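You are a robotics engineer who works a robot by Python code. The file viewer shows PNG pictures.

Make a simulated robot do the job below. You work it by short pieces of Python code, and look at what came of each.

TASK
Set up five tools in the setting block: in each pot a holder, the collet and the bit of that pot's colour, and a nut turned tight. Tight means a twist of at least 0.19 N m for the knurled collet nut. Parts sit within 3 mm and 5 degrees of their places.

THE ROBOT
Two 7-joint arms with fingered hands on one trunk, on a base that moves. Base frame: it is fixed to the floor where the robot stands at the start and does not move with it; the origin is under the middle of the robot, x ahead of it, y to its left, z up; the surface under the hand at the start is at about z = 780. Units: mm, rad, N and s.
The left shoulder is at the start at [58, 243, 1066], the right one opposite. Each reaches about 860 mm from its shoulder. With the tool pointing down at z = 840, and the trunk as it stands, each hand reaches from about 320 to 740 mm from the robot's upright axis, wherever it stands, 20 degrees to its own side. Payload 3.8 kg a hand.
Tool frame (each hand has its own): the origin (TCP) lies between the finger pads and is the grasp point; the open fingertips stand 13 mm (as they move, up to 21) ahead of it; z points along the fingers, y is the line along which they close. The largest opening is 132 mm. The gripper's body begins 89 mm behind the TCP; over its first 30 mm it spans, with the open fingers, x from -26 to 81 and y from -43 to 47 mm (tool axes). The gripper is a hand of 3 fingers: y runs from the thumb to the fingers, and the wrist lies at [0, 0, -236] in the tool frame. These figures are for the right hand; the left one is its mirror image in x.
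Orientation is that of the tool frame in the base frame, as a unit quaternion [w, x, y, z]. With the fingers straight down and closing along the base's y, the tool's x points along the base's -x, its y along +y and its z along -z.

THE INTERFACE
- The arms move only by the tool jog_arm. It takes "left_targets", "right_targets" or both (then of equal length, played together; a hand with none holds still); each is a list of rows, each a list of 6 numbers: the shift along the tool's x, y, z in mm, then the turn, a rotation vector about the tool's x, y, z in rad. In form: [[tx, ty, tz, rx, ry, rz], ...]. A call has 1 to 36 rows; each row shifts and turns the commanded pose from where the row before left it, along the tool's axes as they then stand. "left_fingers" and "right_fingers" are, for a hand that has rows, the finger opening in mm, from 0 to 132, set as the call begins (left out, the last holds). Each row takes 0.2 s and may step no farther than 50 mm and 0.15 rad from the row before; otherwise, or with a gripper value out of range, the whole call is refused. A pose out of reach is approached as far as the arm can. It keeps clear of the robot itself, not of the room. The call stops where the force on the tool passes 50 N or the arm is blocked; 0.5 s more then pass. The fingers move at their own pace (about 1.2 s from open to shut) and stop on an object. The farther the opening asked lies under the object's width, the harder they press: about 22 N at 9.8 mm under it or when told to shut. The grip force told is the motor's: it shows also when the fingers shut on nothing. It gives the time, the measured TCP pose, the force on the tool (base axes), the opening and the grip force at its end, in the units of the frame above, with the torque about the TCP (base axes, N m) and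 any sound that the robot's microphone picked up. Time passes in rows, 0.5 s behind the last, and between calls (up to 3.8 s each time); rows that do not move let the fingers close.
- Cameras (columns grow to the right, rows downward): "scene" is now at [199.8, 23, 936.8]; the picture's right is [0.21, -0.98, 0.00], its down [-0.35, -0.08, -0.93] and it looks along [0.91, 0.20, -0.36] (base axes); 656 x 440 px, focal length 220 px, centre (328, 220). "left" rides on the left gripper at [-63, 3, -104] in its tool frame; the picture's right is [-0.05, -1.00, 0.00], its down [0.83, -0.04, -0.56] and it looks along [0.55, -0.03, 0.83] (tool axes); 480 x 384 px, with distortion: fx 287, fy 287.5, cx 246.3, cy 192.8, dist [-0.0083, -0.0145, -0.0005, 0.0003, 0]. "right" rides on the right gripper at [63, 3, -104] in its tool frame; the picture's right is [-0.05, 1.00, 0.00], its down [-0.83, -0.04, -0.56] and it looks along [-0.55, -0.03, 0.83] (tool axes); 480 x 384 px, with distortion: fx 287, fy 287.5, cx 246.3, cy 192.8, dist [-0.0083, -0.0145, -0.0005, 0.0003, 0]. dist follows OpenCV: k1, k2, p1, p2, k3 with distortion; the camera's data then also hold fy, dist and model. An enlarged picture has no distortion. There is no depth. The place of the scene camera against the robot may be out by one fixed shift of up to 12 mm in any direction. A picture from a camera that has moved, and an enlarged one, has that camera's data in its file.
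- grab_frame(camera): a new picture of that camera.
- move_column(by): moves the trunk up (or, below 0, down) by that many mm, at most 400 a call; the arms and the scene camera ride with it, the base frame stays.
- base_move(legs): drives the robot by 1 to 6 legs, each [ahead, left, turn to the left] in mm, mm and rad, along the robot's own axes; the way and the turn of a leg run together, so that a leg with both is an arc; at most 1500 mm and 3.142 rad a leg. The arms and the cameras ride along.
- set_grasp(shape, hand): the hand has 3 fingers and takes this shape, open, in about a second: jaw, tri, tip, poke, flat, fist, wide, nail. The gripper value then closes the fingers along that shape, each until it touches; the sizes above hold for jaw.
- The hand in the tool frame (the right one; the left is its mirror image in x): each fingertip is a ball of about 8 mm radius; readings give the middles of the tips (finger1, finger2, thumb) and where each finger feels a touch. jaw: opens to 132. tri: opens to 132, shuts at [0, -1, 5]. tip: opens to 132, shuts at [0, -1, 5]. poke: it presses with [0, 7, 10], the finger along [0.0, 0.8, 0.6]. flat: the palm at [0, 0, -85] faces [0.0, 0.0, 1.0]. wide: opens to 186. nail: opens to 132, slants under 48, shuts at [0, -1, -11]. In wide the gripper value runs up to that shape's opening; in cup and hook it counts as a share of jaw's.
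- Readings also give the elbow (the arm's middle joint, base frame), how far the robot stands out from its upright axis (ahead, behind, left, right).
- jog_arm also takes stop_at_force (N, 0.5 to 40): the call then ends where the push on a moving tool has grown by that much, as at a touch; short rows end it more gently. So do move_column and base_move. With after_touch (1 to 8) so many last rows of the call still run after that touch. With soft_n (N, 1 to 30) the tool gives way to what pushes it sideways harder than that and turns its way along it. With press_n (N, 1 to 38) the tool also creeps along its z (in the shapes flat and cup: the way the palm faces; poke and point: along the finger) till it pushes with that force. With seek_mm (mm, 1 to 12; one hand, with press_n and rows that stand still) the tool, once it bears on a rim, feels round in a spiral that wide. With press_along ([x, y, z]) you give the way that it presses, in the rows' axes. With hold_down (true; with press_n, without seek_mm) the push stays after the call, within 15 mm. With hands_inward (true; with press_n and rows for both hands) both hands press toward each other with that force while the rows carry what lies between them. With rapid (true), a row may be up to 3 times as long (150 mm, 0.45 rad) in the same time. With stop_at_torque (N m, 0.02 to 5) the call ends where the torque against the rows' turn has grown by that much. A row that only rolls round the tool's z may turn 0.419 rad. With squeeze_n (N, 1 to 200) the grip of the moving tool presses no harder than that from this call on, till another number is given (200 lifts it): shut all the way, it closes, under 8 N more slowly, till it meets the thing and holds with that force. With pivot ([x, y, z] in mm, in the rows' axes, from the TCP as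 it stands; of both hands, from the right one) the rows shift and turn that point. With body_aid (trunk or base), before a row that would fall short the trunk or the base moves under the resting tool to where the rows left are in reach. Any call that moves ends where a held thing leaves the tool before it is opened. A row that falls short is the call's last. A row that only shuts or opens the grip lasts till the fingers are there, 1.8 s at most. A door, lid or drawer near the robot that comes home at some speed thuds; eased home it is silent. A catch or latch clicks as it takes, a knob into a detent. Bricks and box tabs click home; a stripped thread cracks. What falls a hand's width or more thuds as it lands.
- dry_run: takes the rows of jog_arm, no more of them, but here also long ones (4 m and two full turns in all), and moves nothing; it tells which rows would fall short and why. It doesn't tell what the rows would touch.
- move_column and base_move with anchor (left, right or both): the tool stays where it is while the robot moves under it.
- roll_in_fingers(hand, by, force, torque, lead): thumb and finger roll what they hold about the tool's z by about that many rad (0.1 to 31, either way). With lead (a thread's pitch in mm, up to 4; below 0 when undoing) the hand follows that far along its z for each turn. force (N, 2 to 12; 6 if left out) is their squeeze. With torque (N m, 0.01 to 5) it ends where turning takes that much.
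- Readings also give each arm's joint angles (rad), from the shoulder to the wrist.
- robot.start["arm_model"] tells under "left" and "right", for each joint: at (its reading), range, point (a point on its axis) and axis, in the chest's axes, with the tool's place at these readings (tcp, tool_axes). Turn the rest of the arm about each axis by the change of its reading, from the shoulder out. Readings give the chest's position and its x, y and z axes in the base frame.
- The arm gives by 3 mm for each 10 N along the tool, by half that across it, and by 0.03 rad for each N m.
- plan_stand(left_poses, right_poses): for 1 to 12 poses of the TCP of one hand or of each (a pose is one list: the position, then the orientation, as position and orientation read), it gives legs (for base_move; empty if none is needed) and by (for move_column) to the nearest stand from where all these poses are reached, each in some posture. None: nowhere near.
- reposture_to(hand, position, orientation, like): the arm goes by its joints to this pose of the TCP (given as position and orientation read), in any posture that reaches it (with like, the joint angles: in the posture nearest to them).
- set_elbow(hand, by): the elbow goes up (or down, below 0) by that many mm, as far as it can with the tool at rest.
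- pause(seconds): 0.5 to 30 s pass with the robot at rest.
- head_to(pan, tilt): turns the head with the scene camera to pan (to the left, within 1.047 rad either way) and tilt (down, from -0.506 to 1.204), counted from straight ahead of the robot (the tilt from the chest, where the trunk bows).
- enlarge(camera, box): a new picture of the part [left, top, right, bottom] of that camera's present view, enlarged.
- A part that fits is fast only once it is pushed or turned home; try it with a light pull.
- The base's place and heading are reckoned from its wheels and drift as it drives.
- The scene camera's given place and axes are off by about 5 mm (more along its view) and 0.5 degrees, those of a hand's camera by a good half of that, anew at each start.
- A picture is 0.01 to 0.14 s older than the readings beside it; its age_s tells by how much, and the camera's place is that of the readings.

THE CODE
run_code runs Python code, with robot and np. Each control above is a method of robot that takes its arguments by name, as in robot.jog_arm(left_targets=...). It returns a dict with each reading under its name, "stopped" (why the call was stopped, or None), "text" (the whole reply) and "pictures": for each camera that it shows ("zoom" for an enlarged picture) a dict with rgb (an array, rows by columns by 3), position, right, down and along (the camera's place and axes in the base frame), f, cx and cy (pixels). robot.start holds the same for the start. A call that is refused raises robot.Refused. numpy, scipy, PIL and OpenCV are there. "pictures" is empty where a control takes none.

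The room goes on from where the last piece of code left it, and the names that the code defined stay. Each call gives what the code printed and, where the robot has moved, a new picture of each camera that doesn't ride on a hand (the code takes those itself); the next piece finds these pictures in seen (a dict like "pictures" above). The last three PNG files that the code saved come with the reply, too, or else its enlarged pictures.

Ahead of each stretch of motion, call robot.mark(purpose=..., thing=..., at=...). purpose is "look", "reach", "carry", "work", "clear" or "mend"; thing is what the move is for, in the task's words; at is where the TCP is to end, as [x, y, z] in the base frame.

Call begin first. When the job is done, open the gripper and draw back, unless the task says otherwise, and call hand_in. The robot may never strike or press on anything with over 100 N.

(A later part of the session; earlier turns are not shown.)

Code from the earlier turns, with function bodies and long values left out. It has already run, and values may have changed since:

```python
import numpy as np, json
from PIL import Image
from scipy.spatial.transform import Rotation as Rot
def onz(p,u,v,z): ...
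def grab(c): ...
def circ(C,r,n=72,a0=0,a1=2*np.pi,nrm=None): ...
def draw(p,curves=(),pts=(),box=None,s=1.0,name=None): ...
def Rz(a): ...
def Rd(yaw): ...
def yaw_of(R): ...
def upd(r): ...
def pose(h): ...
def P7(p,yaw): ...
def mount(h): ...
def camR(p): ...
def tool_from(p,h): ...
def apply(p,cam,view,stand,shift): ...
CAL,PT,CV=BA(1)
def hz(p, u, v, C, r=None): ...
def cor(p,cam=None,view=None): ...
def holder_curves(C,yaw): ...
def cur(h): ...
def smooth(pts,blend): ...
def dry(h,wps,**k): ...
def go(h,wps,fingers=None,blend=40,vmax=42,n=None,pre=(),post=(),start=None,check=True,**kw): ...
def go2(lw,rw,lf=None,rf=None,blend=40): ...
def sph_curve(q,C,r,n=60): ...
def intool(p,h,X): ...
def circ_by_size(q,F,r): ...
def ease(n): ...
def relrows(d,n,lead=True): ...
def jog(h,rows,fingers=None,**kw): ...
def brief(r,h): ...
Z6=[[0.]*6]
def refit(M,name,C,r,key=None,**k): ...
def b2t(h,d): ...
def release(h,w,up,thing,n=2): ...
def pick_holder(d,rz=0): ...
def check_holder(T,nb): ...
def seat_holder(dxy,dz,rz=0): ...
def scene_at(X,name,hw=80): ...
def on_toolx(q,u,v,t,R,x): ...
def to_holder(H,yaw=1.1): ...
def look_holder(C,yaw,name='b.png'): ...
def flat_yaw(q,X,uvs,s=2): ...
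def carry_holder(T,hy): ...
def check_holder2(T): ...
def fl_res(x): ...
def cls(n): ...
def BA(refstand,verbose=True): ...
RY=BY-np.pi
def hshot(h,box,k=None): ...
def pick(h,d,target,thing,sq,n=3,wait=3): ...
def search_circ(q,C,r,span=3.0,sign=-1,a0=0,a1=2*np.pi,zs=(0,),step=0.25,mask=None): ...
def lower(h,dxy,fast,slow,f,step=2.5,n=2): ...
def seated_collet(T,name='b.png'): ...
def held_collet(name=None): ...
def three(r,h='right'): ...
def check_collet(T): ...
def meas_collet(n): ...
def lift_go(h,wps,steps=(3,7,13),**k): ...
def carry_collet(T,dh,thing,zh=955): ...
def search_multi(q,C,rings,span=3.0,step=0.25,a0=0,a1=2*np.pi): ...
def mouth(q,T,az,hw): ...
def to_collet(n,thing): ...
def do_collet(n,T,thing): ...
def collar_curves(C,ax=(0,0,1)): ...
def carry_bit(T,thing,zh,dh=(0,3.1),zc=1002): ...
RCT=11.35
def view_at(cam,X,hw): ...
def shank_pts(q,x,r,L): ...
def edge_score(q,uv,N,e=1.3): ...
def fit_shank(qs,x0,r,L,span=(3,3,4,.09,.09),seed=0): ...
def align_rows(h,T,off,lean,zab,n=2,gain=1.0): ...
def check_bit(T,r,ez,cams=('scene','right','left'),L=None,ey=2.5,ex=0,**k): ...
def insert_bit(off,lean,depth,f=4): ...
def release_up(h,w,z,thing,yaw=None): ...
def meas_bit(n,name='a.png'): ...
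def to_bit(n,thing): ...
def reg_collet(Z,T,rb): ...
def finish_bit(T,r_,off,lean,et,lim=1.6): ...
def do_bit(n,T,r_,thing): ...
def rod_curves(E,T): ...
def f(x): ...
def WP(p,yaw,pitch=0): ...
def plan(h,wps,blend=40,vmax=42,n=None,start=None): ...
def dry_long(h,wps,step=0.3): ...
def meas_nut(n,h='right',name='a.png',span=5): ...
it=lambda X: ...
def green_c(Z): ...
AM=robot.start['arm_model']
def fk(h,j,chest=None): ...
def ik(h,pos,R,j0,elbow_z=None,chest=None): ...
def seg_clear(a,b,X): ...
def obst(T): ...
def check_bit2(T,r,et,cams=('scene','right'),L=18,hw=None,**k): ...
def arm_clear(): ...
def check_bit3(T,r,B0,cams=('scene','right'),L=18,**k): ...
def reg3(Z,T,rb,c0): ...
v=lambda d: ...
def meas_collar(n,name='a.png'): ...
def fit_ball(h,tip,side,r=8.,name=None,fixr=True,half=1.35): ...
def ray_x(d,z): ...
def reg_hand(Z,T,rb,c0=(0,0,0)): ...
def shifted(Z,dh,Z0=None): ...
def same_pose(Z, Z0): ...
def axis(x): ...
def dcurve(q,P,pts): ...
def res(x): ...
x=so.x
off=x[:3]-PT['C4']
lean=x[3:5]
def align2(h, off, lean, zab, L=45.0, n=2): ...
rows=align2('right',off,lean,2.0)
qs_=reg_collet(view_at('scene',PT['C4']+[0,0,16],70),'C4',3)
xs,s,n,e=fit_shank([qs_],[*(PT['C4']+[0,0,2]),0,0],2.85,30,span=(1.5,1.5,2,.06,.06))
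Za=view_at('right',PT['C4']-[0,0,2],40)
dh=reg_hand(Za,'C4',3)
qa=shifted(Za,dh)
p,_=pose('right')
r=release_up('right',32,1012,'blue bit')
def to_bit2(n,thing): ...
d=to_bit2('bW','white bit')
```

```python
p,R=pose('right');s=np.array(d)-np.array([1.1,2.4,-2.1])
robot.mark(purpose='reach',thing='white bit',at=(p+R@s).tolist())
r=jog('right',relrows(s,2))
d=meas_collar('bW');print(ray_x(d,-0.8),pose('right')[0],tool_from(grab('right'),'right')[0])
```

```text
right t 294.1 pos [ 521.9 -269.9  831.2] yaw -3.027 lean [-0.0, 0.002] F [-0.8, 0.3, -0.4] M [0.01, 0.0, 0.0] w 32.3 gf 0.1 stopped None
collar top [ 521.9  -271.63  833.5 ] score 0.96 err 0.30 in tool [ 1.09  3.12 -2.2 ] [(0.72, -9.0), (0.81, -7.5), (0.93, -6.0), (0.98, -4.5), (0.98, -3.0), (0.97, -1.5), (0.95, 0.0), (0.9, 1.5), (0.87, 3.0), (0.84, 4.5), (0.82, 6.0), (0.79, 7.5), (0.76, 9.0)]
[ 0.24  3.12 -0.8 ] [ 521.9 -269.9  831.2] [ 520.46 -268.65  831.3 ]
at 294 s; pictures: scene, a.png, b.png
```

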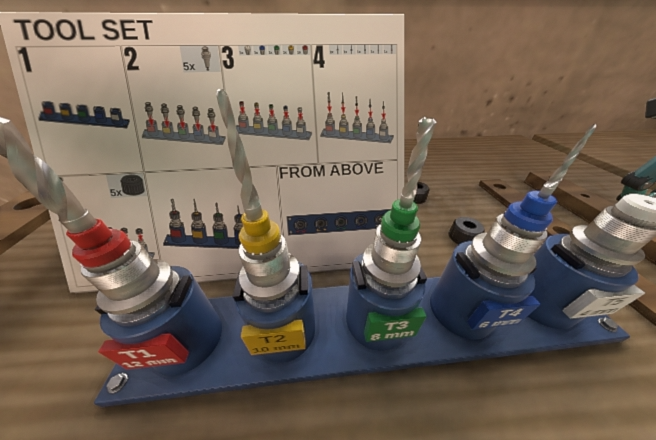

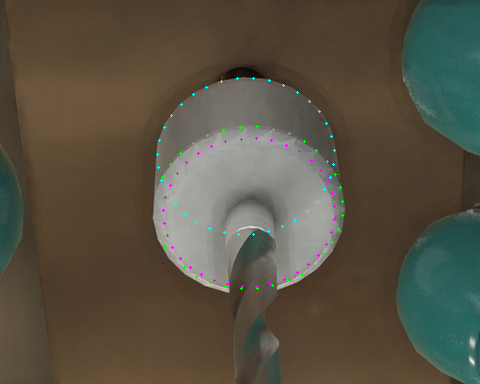

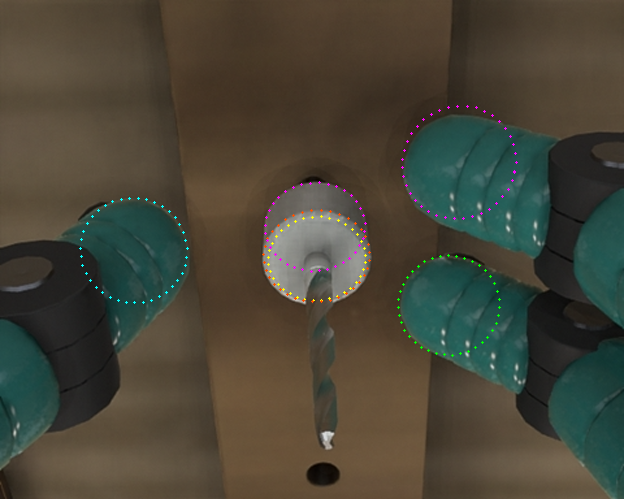

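```python
r=jog('right',[[.2,.8,0,0,0,0]]+Z6*5,fingers=0,squeeze_n=8);print(r['right_fingertips'],three(r))
Z=view_at('right',PT['bW']+[0,0,2],70);Image.fromarray(Z['rgb']).resize((960,768),Image.BICUBIC).save('b.png')
```

```text
right t 296.2 pos [ 522.4 -271.2  831. ] yaw -3.027 lean [-0.0, 0.002] F [0.2, 0.8, 0.3] M [0.04, 0.02, -0.03] w 8.0 gf 7.9 stopped None
   | right_touch: [[5.4, 8.9, 3.2], [-6.0, 7.2, 5.7], [0.6, -5.0, 4.2]]
[[11.8, 12.2, 6.0], [-11.8, 9.7, 4.6], [0.1, -10.4, 2.7]] True
at 296 s; pictures: scene, b.png
```

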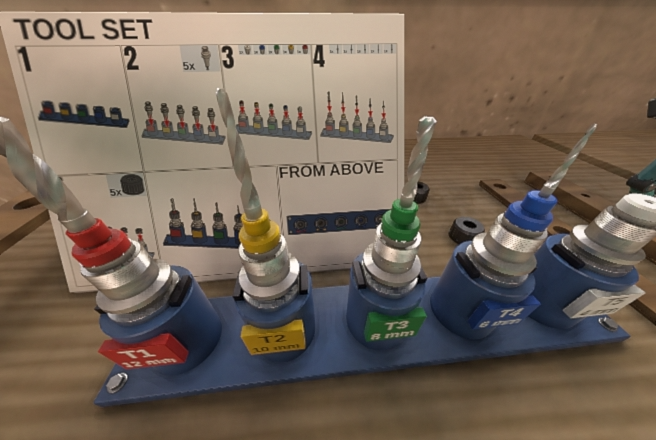

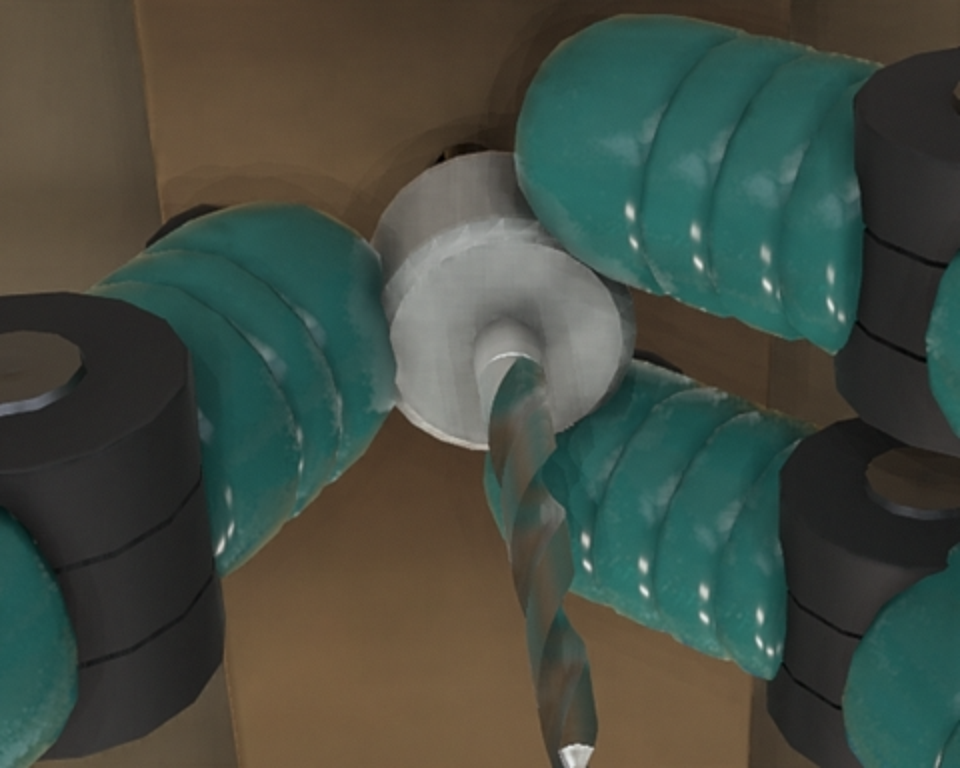

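```python
q=cor(Z);t,R=tool_from(Z,'right')
for z in(-5,-3,-0.8,1.5):
    X=onz(q,511/2,343/2,(t+R@np.array([0,0,z]))[2]);print(z,R.T@(X-t))
ims=[]
for tip,side in(([12,12,5],1),([0,-12,3.3],-1)):
    ct,rr,im=fit_ball('right',tip,side,r=8 if side>0 else 9.5,half=1.0);print(tip,ct)
X=onz(q,511/2,343/2,(t+R@np.array([0,0,-1.5]))[2]);Tp=onz(q,577/2,760/2,X[2]+38.3);a=(Tp-X)/np.linalg.norm(Tp-X);print(a)
draw(q,collar_curves(X,a)+[circ(X,2,30)],s=2,name='a.png')
```

```text
-5 [ 3.45  3.77 -5.01]
-3 [ 2.28  3.81 -3.01]
-0.8 [ 1.    3.86 -0.81]
1.5 [-0.35  3.91  1.49]
[12, 12, 5] [10.96 12.69  5.  ]
[0, -12, 3.3] [ -1.   -12.34   3.3 ]
[ 0.04 -0.04  1.  ]
at 296 s; pictures: a.png
```

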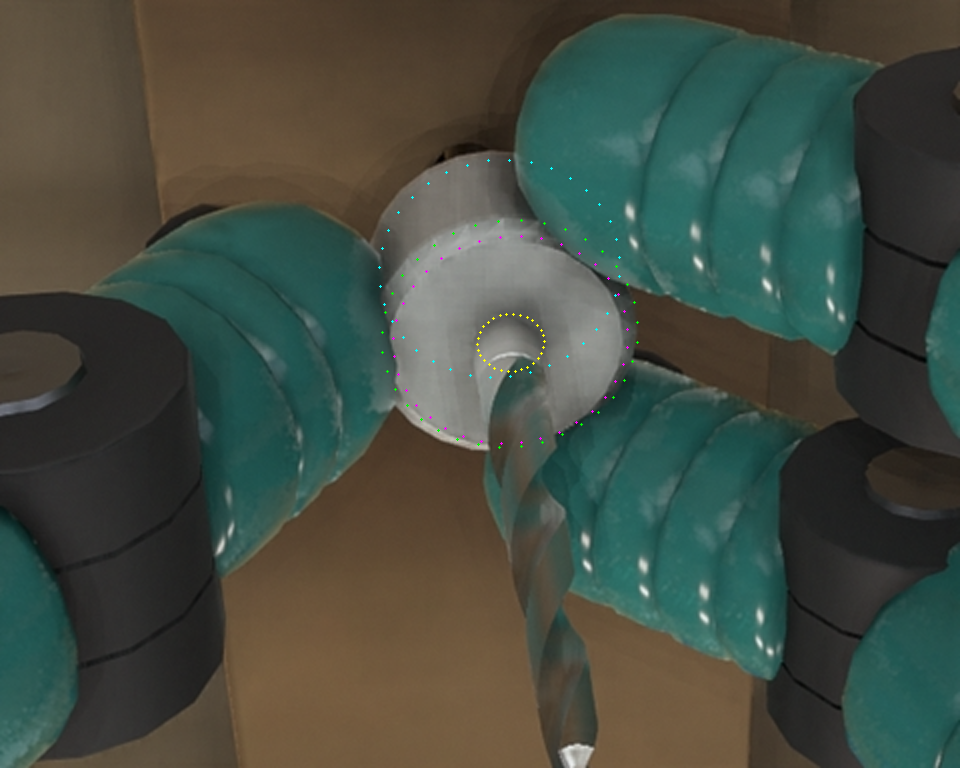

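```python
r=carry_bit('C5','white bit',982,dh=(0.3,1.3));print(r['right_fingertips'],three(r))
t,R=cur('right')
Za=view_at('right',PT['C5']-[0,0,4],44);Zb=view_at('right',t+R@np.array([0,3,-1]),40);Zc=view_at('right',t+R@np.array([0,4,-36]),40)
Zs=view_at('scene',PT['C5']+[0,0,16],80)
Image.fromarray(np.hstack([Za['rgb'],Zb['rgb'],Zc['rgb']])).save('a.png')
Image.fromarray(Zs['rgb']).resize((1312,880),Image.BICUBIC).save('b.png')
```

```text
right t 299.6 pos [390.2 -44.8 981.5] yaw -3.027 lean [0.0, 0.0] F [0.2, -0.8, -0.5] M [0.0, -0.01, 0.02] w 7.5 gf 7.8 stopped None
   | right_touch: [[7.0, 9.4, 4.4], [-5.9, 5.8, 5.8], [0.7, -4.5, 3.6]]
[[11.8, 12.2, 6.0], [-11.8, 9.7, 4.6], [0.1, -10.4, 2.7]] True
at 300 s; pictures: scene, a.png, b.png
```

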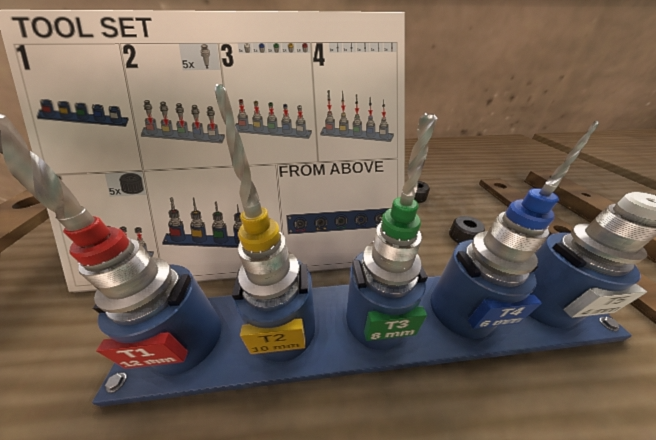

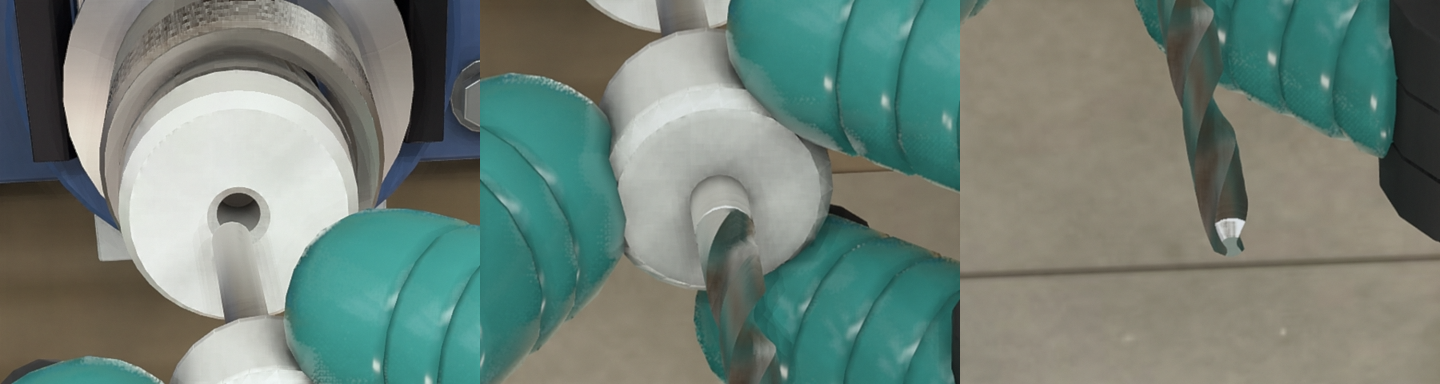

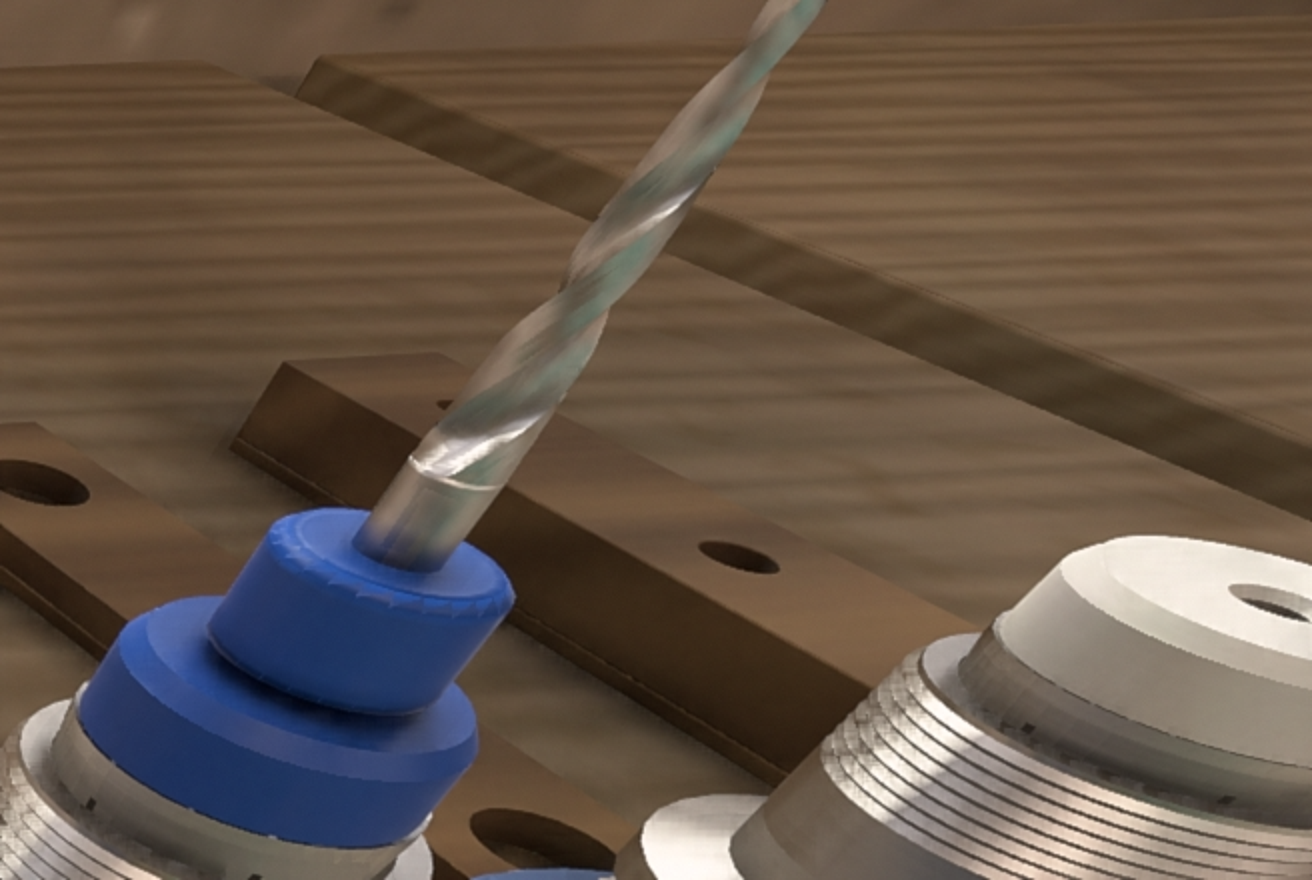

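```python
p,_=pose('right');robot.mark(purpose='look',thing='white bit',at=p.tolist())
r=upd(robot.head_to(pan=-0.72,tilt=0.62))
Zs=view_at('scene',PT['C5']+[0,0,16],55);qs_=reg_collet(Zs,'C5',2);print(qs_['reg'])
Za=view_at('right',PT['C5']+[0,0,4],44);dh=reg_hand(Za,'C5',2);qa=shifted(Za,dh);print(dh)
x,s,n,e=fit_shank([qs_,qa],[*(PT['C5']+[0,.6,5.3]),0,-.04],1.9,17,span=(2.5,2.5,3,.08,.08));print(x[:3]-PT['C5'],x[3:].round(3).tolist(),s,n,e)
draw(qs_,[shank_pts(qs_,x,1.9,33)[0],circ(PT['C5'],RCT,40),circ(PT['C5'],3.25,24)],s=1.5,name='b.png')
draw(qa,[shank_pts(qa,x,1.9,17)[0],circ(PT['C5'],RCT,40),circ(PT['C5'],3.25,24)],s=2,name='a.png')
```

```text
(array([ 0.55, -1.51,  0.  ]), np.float32(0.96845603), 0.48797660893788236)
[(0.85, -6.0), (0.88, -4.5), (0.89, -3.0), (0.88, -1.5), (0.87, 0.0), (0.83, 1.5), (0.75, 3.0), (0.68, 4.5), (0.61, 6.0)]
[0.02 0.78 2.8 ]
[1.32 1.   7.9 ] [0.002, -0.064] 0.8689589500427246 [45, 56] 0.3502747164633786
at 301 s; pictures: scene, b.png, a.png
```

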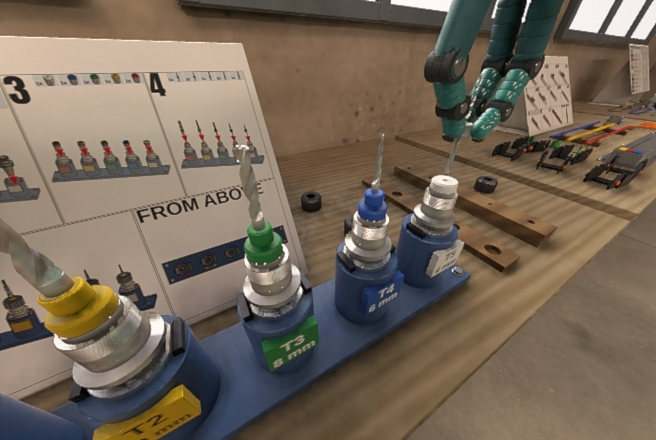

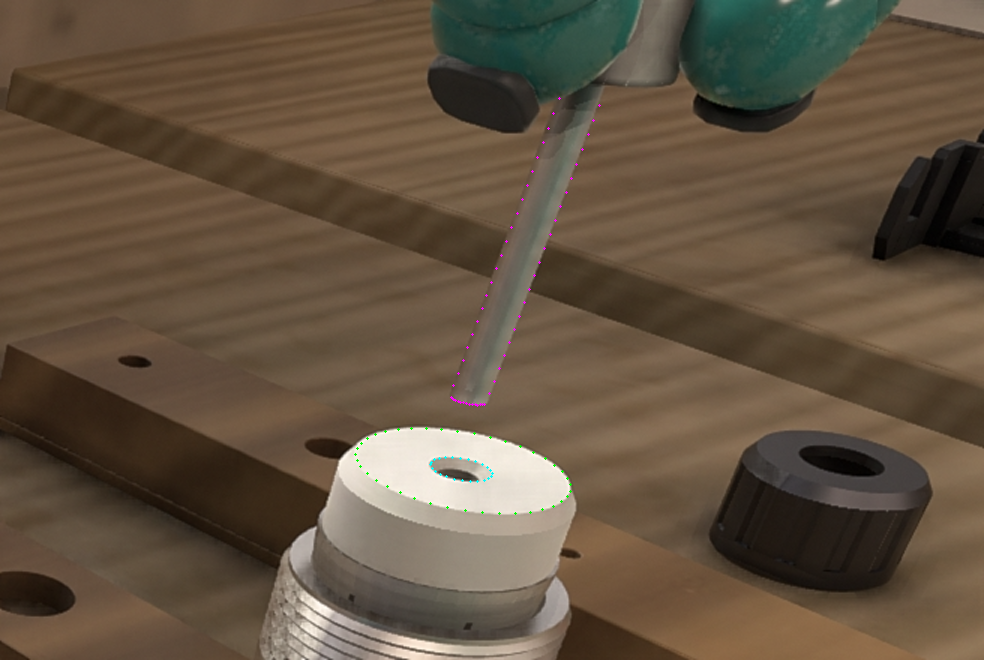

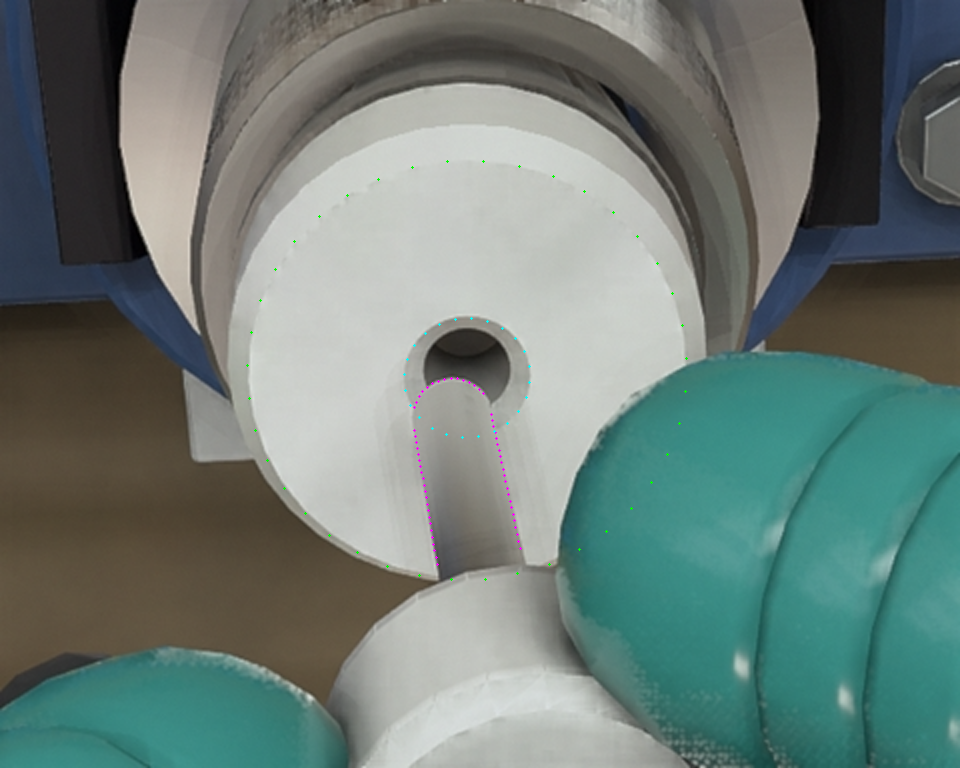

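```python
p,_=pose('right');robot.mark(purpose='carry',thing='white bit',at=[float(p[0]-1.3),float(p[1]+1.8),944.])
r=jog('right',align2('right',x[:3]-PT['C5'],x[3:],2.5,L=44,n=2))
Zs=view_at('scene',PT['C5']+[0,0,14],55);qs_=reg_collet(Zs,'C5',2);print(qs_['reg'])
Za=view_at('right',PT['C5']+[0,0,4],44);dh=reg_hand(Za,'C5',2);qa=shifted(Za,dh);print(dh)
x,s,n,e=fit_shank([qs_,qa],[*(PT['C5']+[0,0,2.5]),0,0],1.9,17,span=(2,2,2.2,.06,.06));print(x[:3]-PT['C5'],x[3:].round(3).tolist(),s,n,e)
draw(qs_,[shank_pts(qs_,x,1.9,33)[0],circ(PT['C5'],RCT,40),circ(PT['C5'],3.25,24)],s=1.5,name='b.png')
draw(qa,[shank_pts(qa,x,1.9,17)[0],circ(PT['C5'],RCT,40),circ(PT['C5'],3.25,24)],s=2,name='a.png')
```

```text
right t 301.8 pos [389.6 -43.3 977.5] yaw -3.021 lean [-0.003, -0.058] F [-0.4, 0.1, -0.4] M [0.01, 0.02, 0.04] w 7.5 gf 8.4 stopped None
   | right_touch: [[7.6, 9.2, 4.1], [-5.8, 6.1, 5.2], [0.8, -4.5, 4.0]]
(array([ 0.45, -1.83,  0.  ]), np.float32(0.95350003), 0.48331532532291954)
[(0.81, -6.0), (0.87, -4.5), (0.89, -3.0), (0.9, -1.5), (0.9, 0.0), (0.89, 1.5), (0.82, 3.0), (0.74, 4.5), (0.66, 6.0)]
[0.56 0.44 1.39]
[-0.24 -0.31  1.6 ] [0.01, -0.003] 0.8712636232376099 [49, 54] 0.46077200364425797
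at 302 s; pictures: scene, b.png, a.png
```

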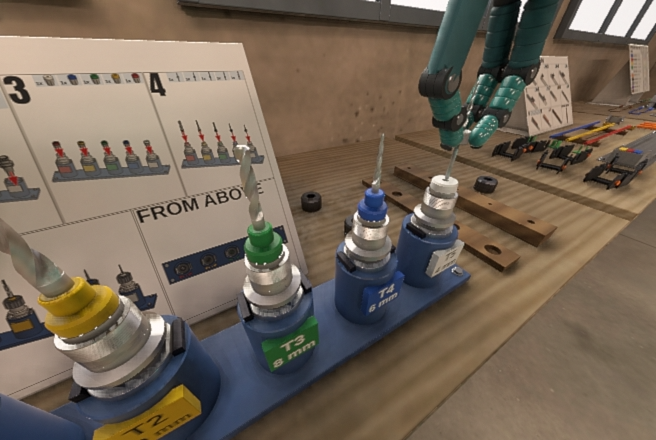

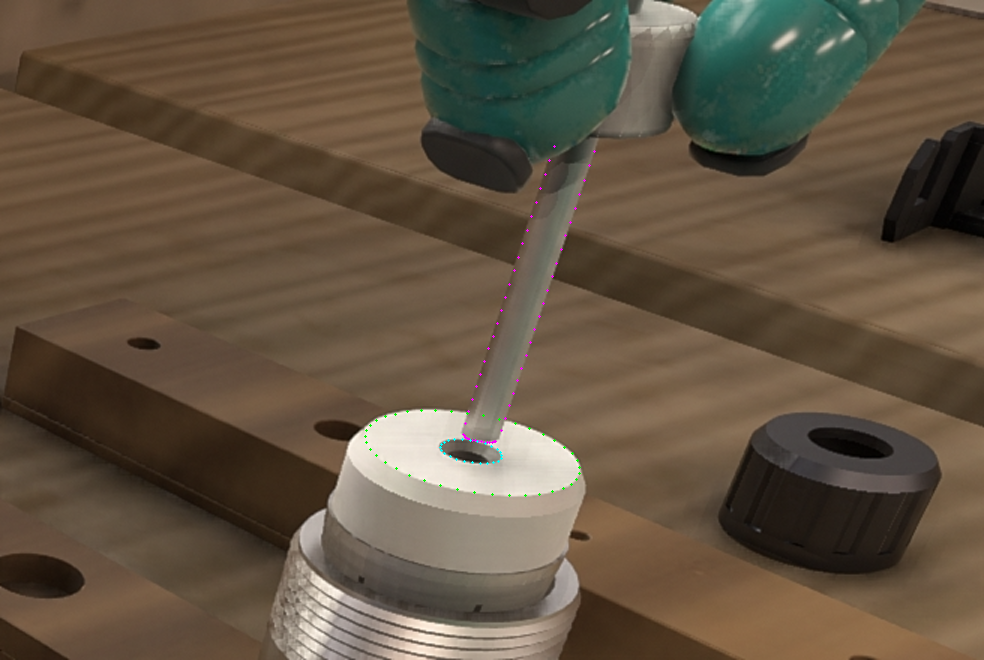

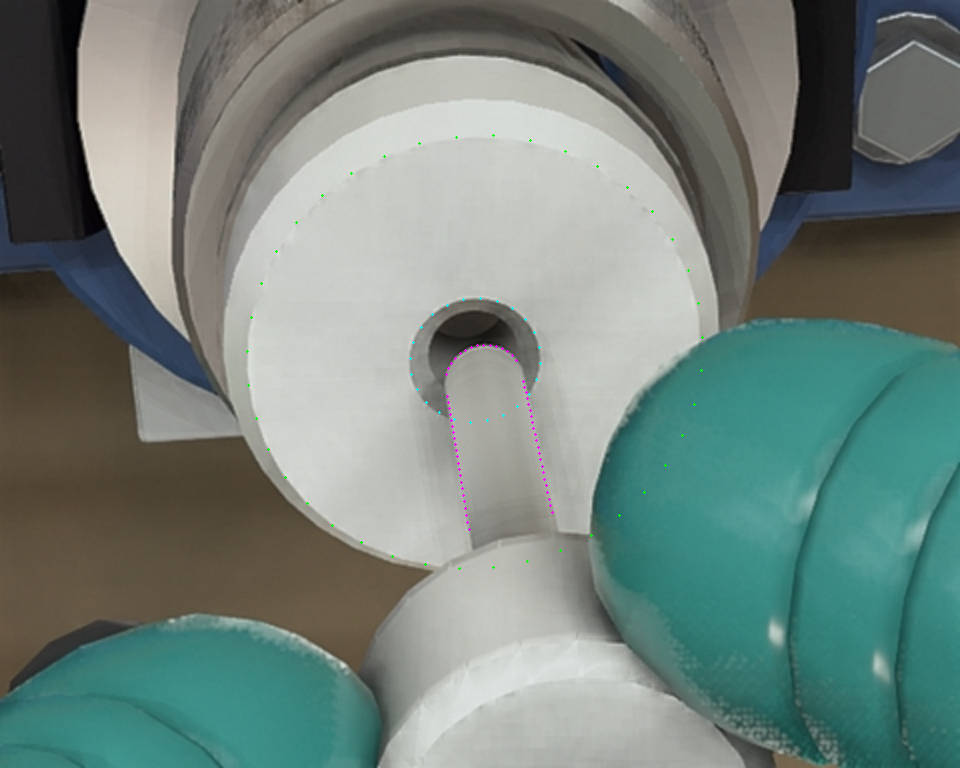

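```python
r=insert_bit(x[:3]-PT['C5'],[0,0],31,f=3);print(r['right_fingertips'])
scene_at(PT['C5']+[0,0,10],'a.png',55)
Image.fromarray(grab('right')['rgb']).resize((960,768)).save('b.png')
```

```text
right t 304.2 pos [388.2 -42.6 943.5] yaw -3.021 lean [-0.004, -0.06] F [-0.9, -0.2, 0.5] M [0.0, 0.02, -0.01] w 7.5 gf 7.7 stopped None
   | right_touch: [[6.8, 8.6, 4.9], [-5.7, 6.2, 4.8], [0.7, -4.6, 3.3]]
[[11.8, 12.2, 6.0], [-12.3, 8.6, 4.5], [0.1, -10.4, 2.7]]
at 304 s; pictures: scene, a.png, b.png
```

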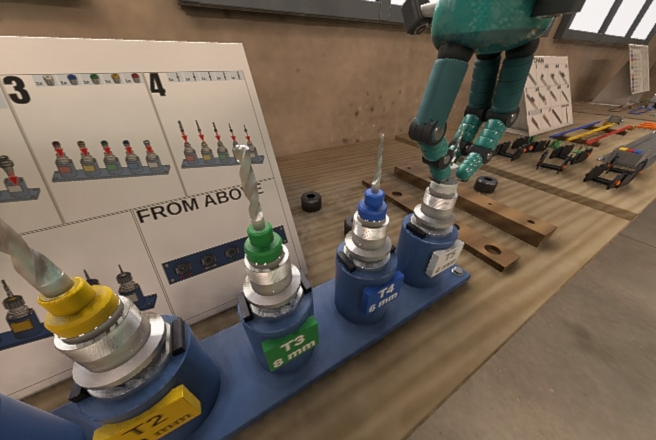

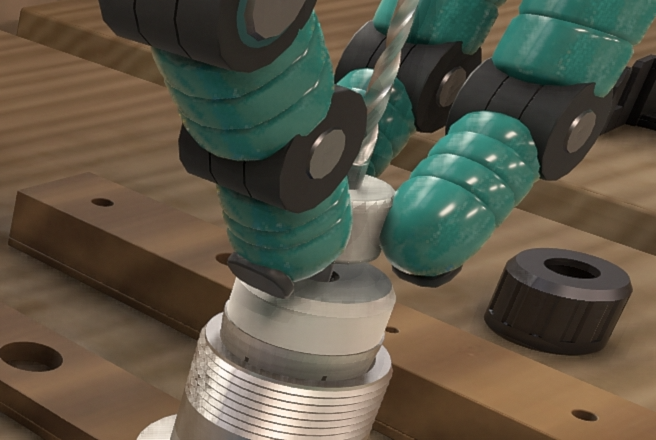

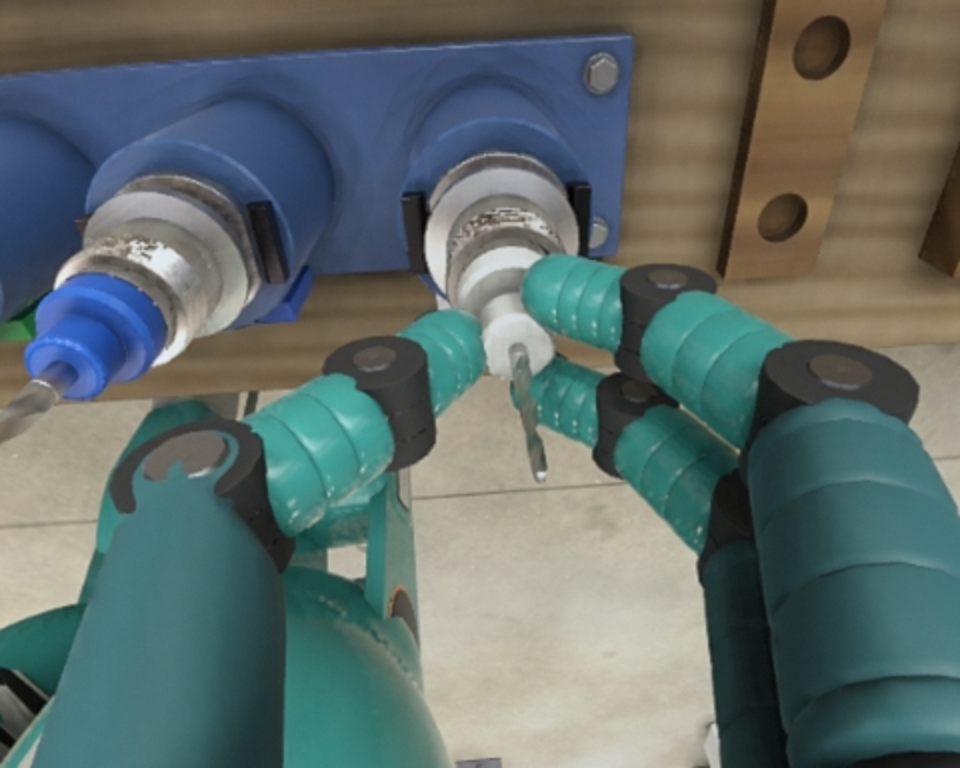

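```python
r=release_up('right',32,1008,'white bit')
scene_at(PT['C5']+[0,0,10],'c.png',55)
G=PT['n4'];robot.mark(purpose='reach',thing='nut',at=[float(G[0]),float(G[1]),806.])
r=upd(robot.set_grasp(shape='tip',hand='right'));print(r['text']);print(np.round(AM['right']['range'],2))
wn=[[440,-170,985,RY],[G[0],G[1],905,RY],[G[0],G[1],838,RY]]
dry('right',wn,blend=[60,30],vmax=46)
```

```text
right t 306.5 pos [ 388.   -42.1 1008.8] yaw -3.027 lean [0.004, -0.002] F [-0.2, -0.8, 0.0] M [0.04, -0.04, 0.04] w 32.0 gf 0.1 stopped None
time_s: 307.4
left_position: [314.3, 520.9, 1060.4]
left_orientation: [0.001, 0.748, -0.664, 0.001]
left_contact_force: [0.5, -0.2, -0.3]
left_moment: [0.02, 0.0, -0.02]
left_grip_width: 70.4
left_finger_force: 0.0
left_shape: jaw
left_fingertips: [[-12.0, 42.9, 4.9], [11.6, 43.6, 4.7], [0.0, -44.0, 3.8]]
left_joint angles: [1.511, 1.475, -0.979, 2.117, -1.276, 1.688, 0.848]
left_elbow: [76.5, 699.1, 1252.4]
right_position: [387.7, -41.9, 1008.8]
right_orientation: [0.001, 0.998, 0.057, 0.002]
right_contact_force: [-1.0, 0.2, -0.3]
right_moment: [0.0, -0.06, -0.02]
right_grip_width: 131.2
right_finger_force: 0.0
right_shape: tip
right_fingertips: [[11.3, 72.6, 6.1], [-12.2, 71.6, 5.3], [0.8, -72.7, 4.3]]
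right_joint angles: [-0.304, 2.166, 0.579, 2.402, -1.164, 1.192, -0.408]
right_elbow: [277.0, -304.6, 1346.2]
trunk travel left (down, up): [-471.0, 10.0]
robot x, y, heading: [36.2, 148.3, 0.301]
stands out: [446.0, 280.0, 577.0, 581.0]
chest position: [33.1, 148.3, 1175.4]
chest axes: [[0.9406, 0.293, -0.1716], [-0.2975, 0.9547, 0.0], [0.1638, 0.051, 0.9852]]
head pan, tilt: [-0.719, 0.62]
[[-1.15  2.97]
 [-0.4   2.57]
 [-2.57  2.57]
 [ 0.03  2.51]
 [-2.86  2.86]
 [-2.01  2.01]
 [-3.    3.  ]]
right 12 every row is in reach
right fingertips at the last pose, as now bent (base frame): [[550.0, -448.0, 833.0], [526.0, -450.0, 833.0], [521.0, -305.0, 834.0]]
at 307 s; pictures: scene, c.png
```

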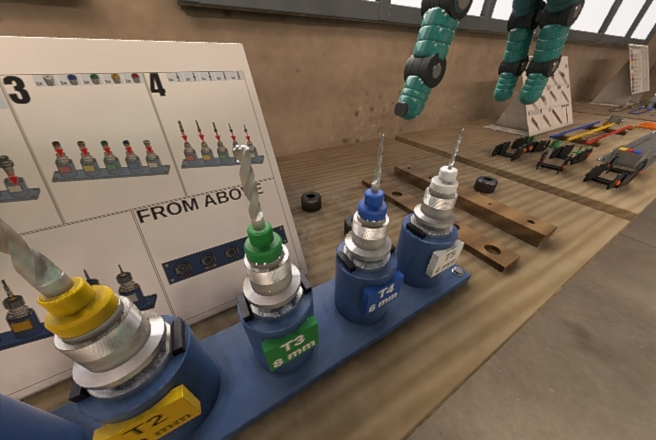

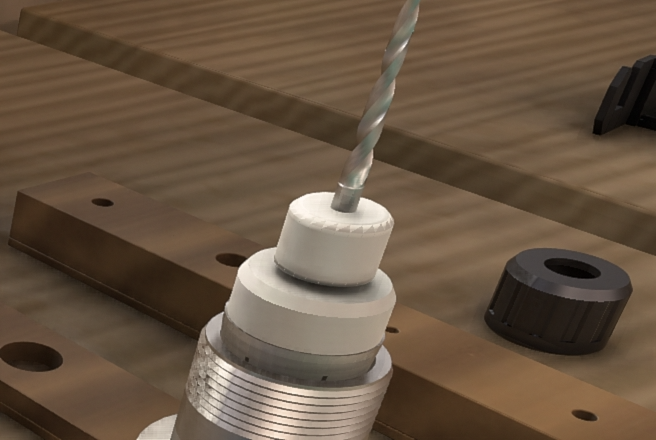

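```python
r=go('right',wn,blend=[60,30],vmax=46,fingers=58);print(r['right_fingertips'],r['right_joint angles'])
d=meas_nut('n4')
Image.fromarray(grab('right')['rgb']).resize((960,768)).save('b.png');Zn=scene_at(PT['n4']-[0,0,10],'c.png',40)
```

```text
right t 310.3 pos [ 529.3 -377.2  838.1] yaw -3.027 lean [-0.0, 0.004] F [0.2, 0.0, 0.7] M [-0.01, 0.0, 0.02] w 58.6 gf 0.1 stopped None
[[12.0, 36.6, 4.8], [-11.8, 36.6, 5.5], [0.3, -37.7, 4.4]] [-0.021, 1.473, -0.007, 1.377, -1.625, 1.365, -1.587]
nut [ 528.59 -374.21  810.3 ] [0.87 2.17 0.  ] r 9.62 score 0.81 in tool [ 0.51 -0.52 28.58] [ 1.87 -0.48 25.61]
at 310 s; pictures: scene, a.png, b.png, c.png
```

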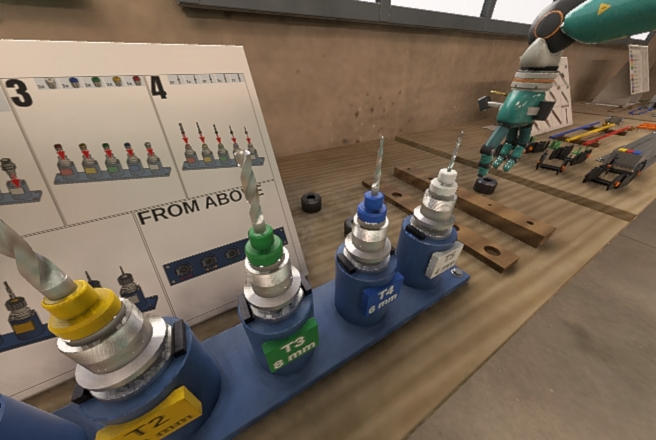

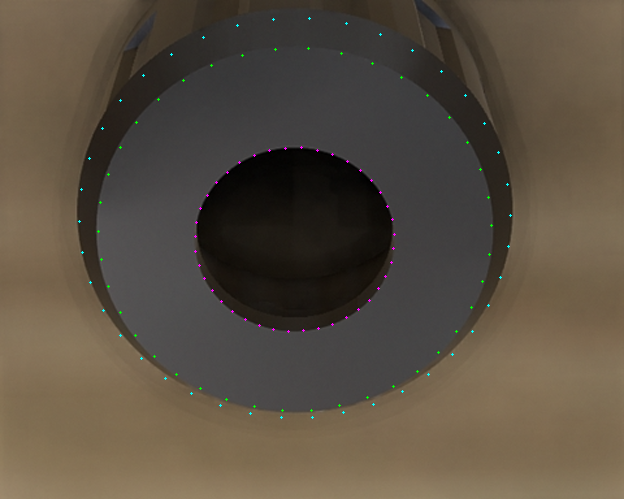

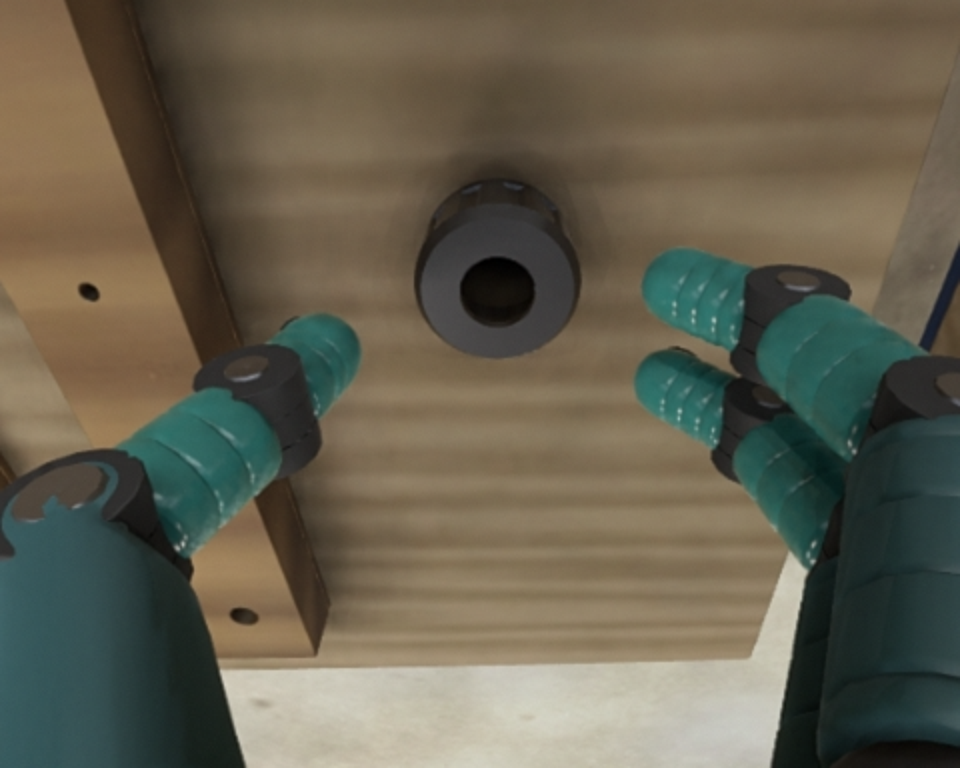

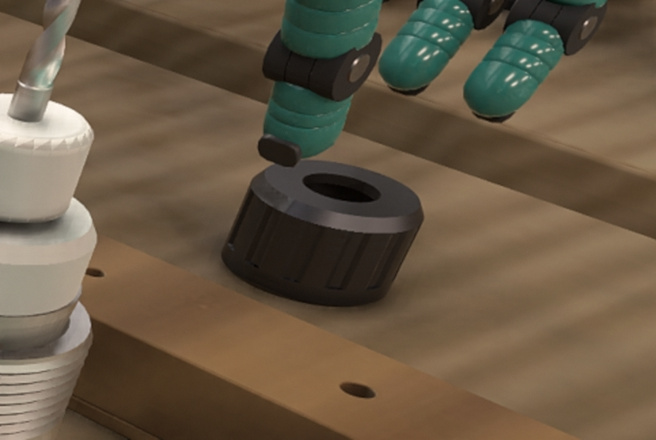

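```python
d=np.array([0.8,-.5,28.0])
r=pick('right',d,[0,0.6,-5.5],'nut',10,n=3,wait=4);print(three(r))
Image.fromarray(grab('right')['rgb']).resize((960,768)).save('b.png');Zn=scene_at(PT['n4']-[0,0,10],'c.png',40)
```

```text
right t 311.3 pos [ 529.4 -376.1  805.1] yaw -3.027 lean [0.002, 0.004] F [-0.1, 0.0, 0.7] M [0.01, -0.01, -0.01] w 58.6 gf 0.0 stopped None
right t 313.2 pos [ 529.4 -376.   805.1] yaw -3.027 lean [0.002, 0.004] F [0.1, 0.2, -0.2] M [-0.01, 0.02, 0.02] w 34.6 gf 10.1 stopped None
   | right_touch: [[7.9, 20.1, 5.2], [-9.1, 20.4, 5.1], [-0.5, -20.4, 4.2]]
[[11.9, 24.5, 5.3], [-12.1, 25.2, 5.3], [-0.5, -26.3, 4.6]]
True
at 313 s; pictures: scene, b.png, c.png
```

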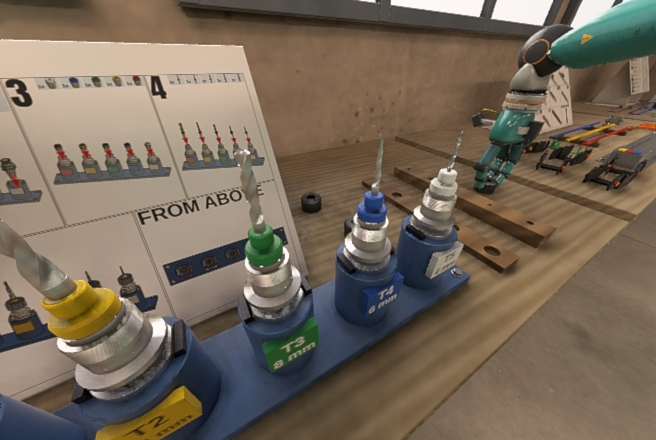

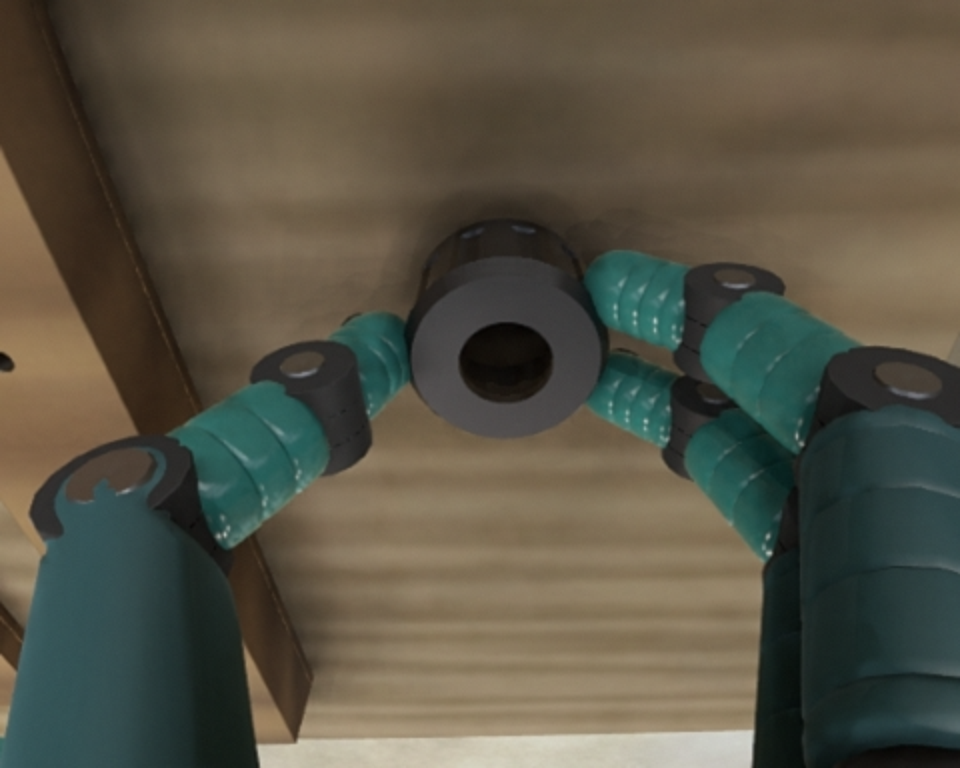

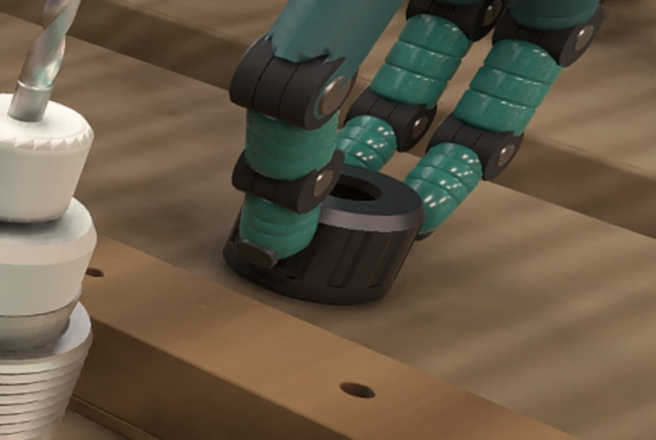

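```python
G=PT['C5']-Rd(RY)@np.array([0,0.8,0])
robot.mark(purpose='carry',thing='nut',at=[float(G[0]),float(G[1]),938.])
r=lift_go('right',lambda p0:[[p0[0]-10,p0[1]+20,930,RY],[440,-150,1022,RY],[G[0],G[1],1022,RY],[G[0],G[1],961,RY]],steps=(3,8,16),blend=[50,40,12],vmax=42)
print(r['right_fingertips'],r['right_joint angles'])
t,R=cur('right')
Zs=view_at('scene',PT['C5']+[0,0,18],55);Image.fromarray(Zs['rgb']).resize((1312,880),Image.BICUBIC).save('b.png')
Za=view_at('right',t+R@np.array([0,0,12]),90);Image.fromarray(Za['rgb']).resize((960,768),Image.BICUBIC).save('a.png')
```

```text
right t 317.0 pos [388.9 -44.1 959.5] yaw -3.021 lean [-0.002, -0.006] F [-1.2, 0.6, -0.9] M [0.02, 0.0, 0.0] w 34.3 gf 10.1 stopped None
   | right_touch: [[8.4, 19.5, 4.9], [-8.7, 20.1, 4.8], [0.1, -20.6, 4.2]]
[[11.9, 24.5, 5.3], [-12.1, 25.2, 5.3], [-0.5, -26.3, 4.6]] [-0.478, 2.243, 0.552, 2.405, -1.295, 1.021, -0.38]
at 317 s; pictures: scene, b.png, a.png
```

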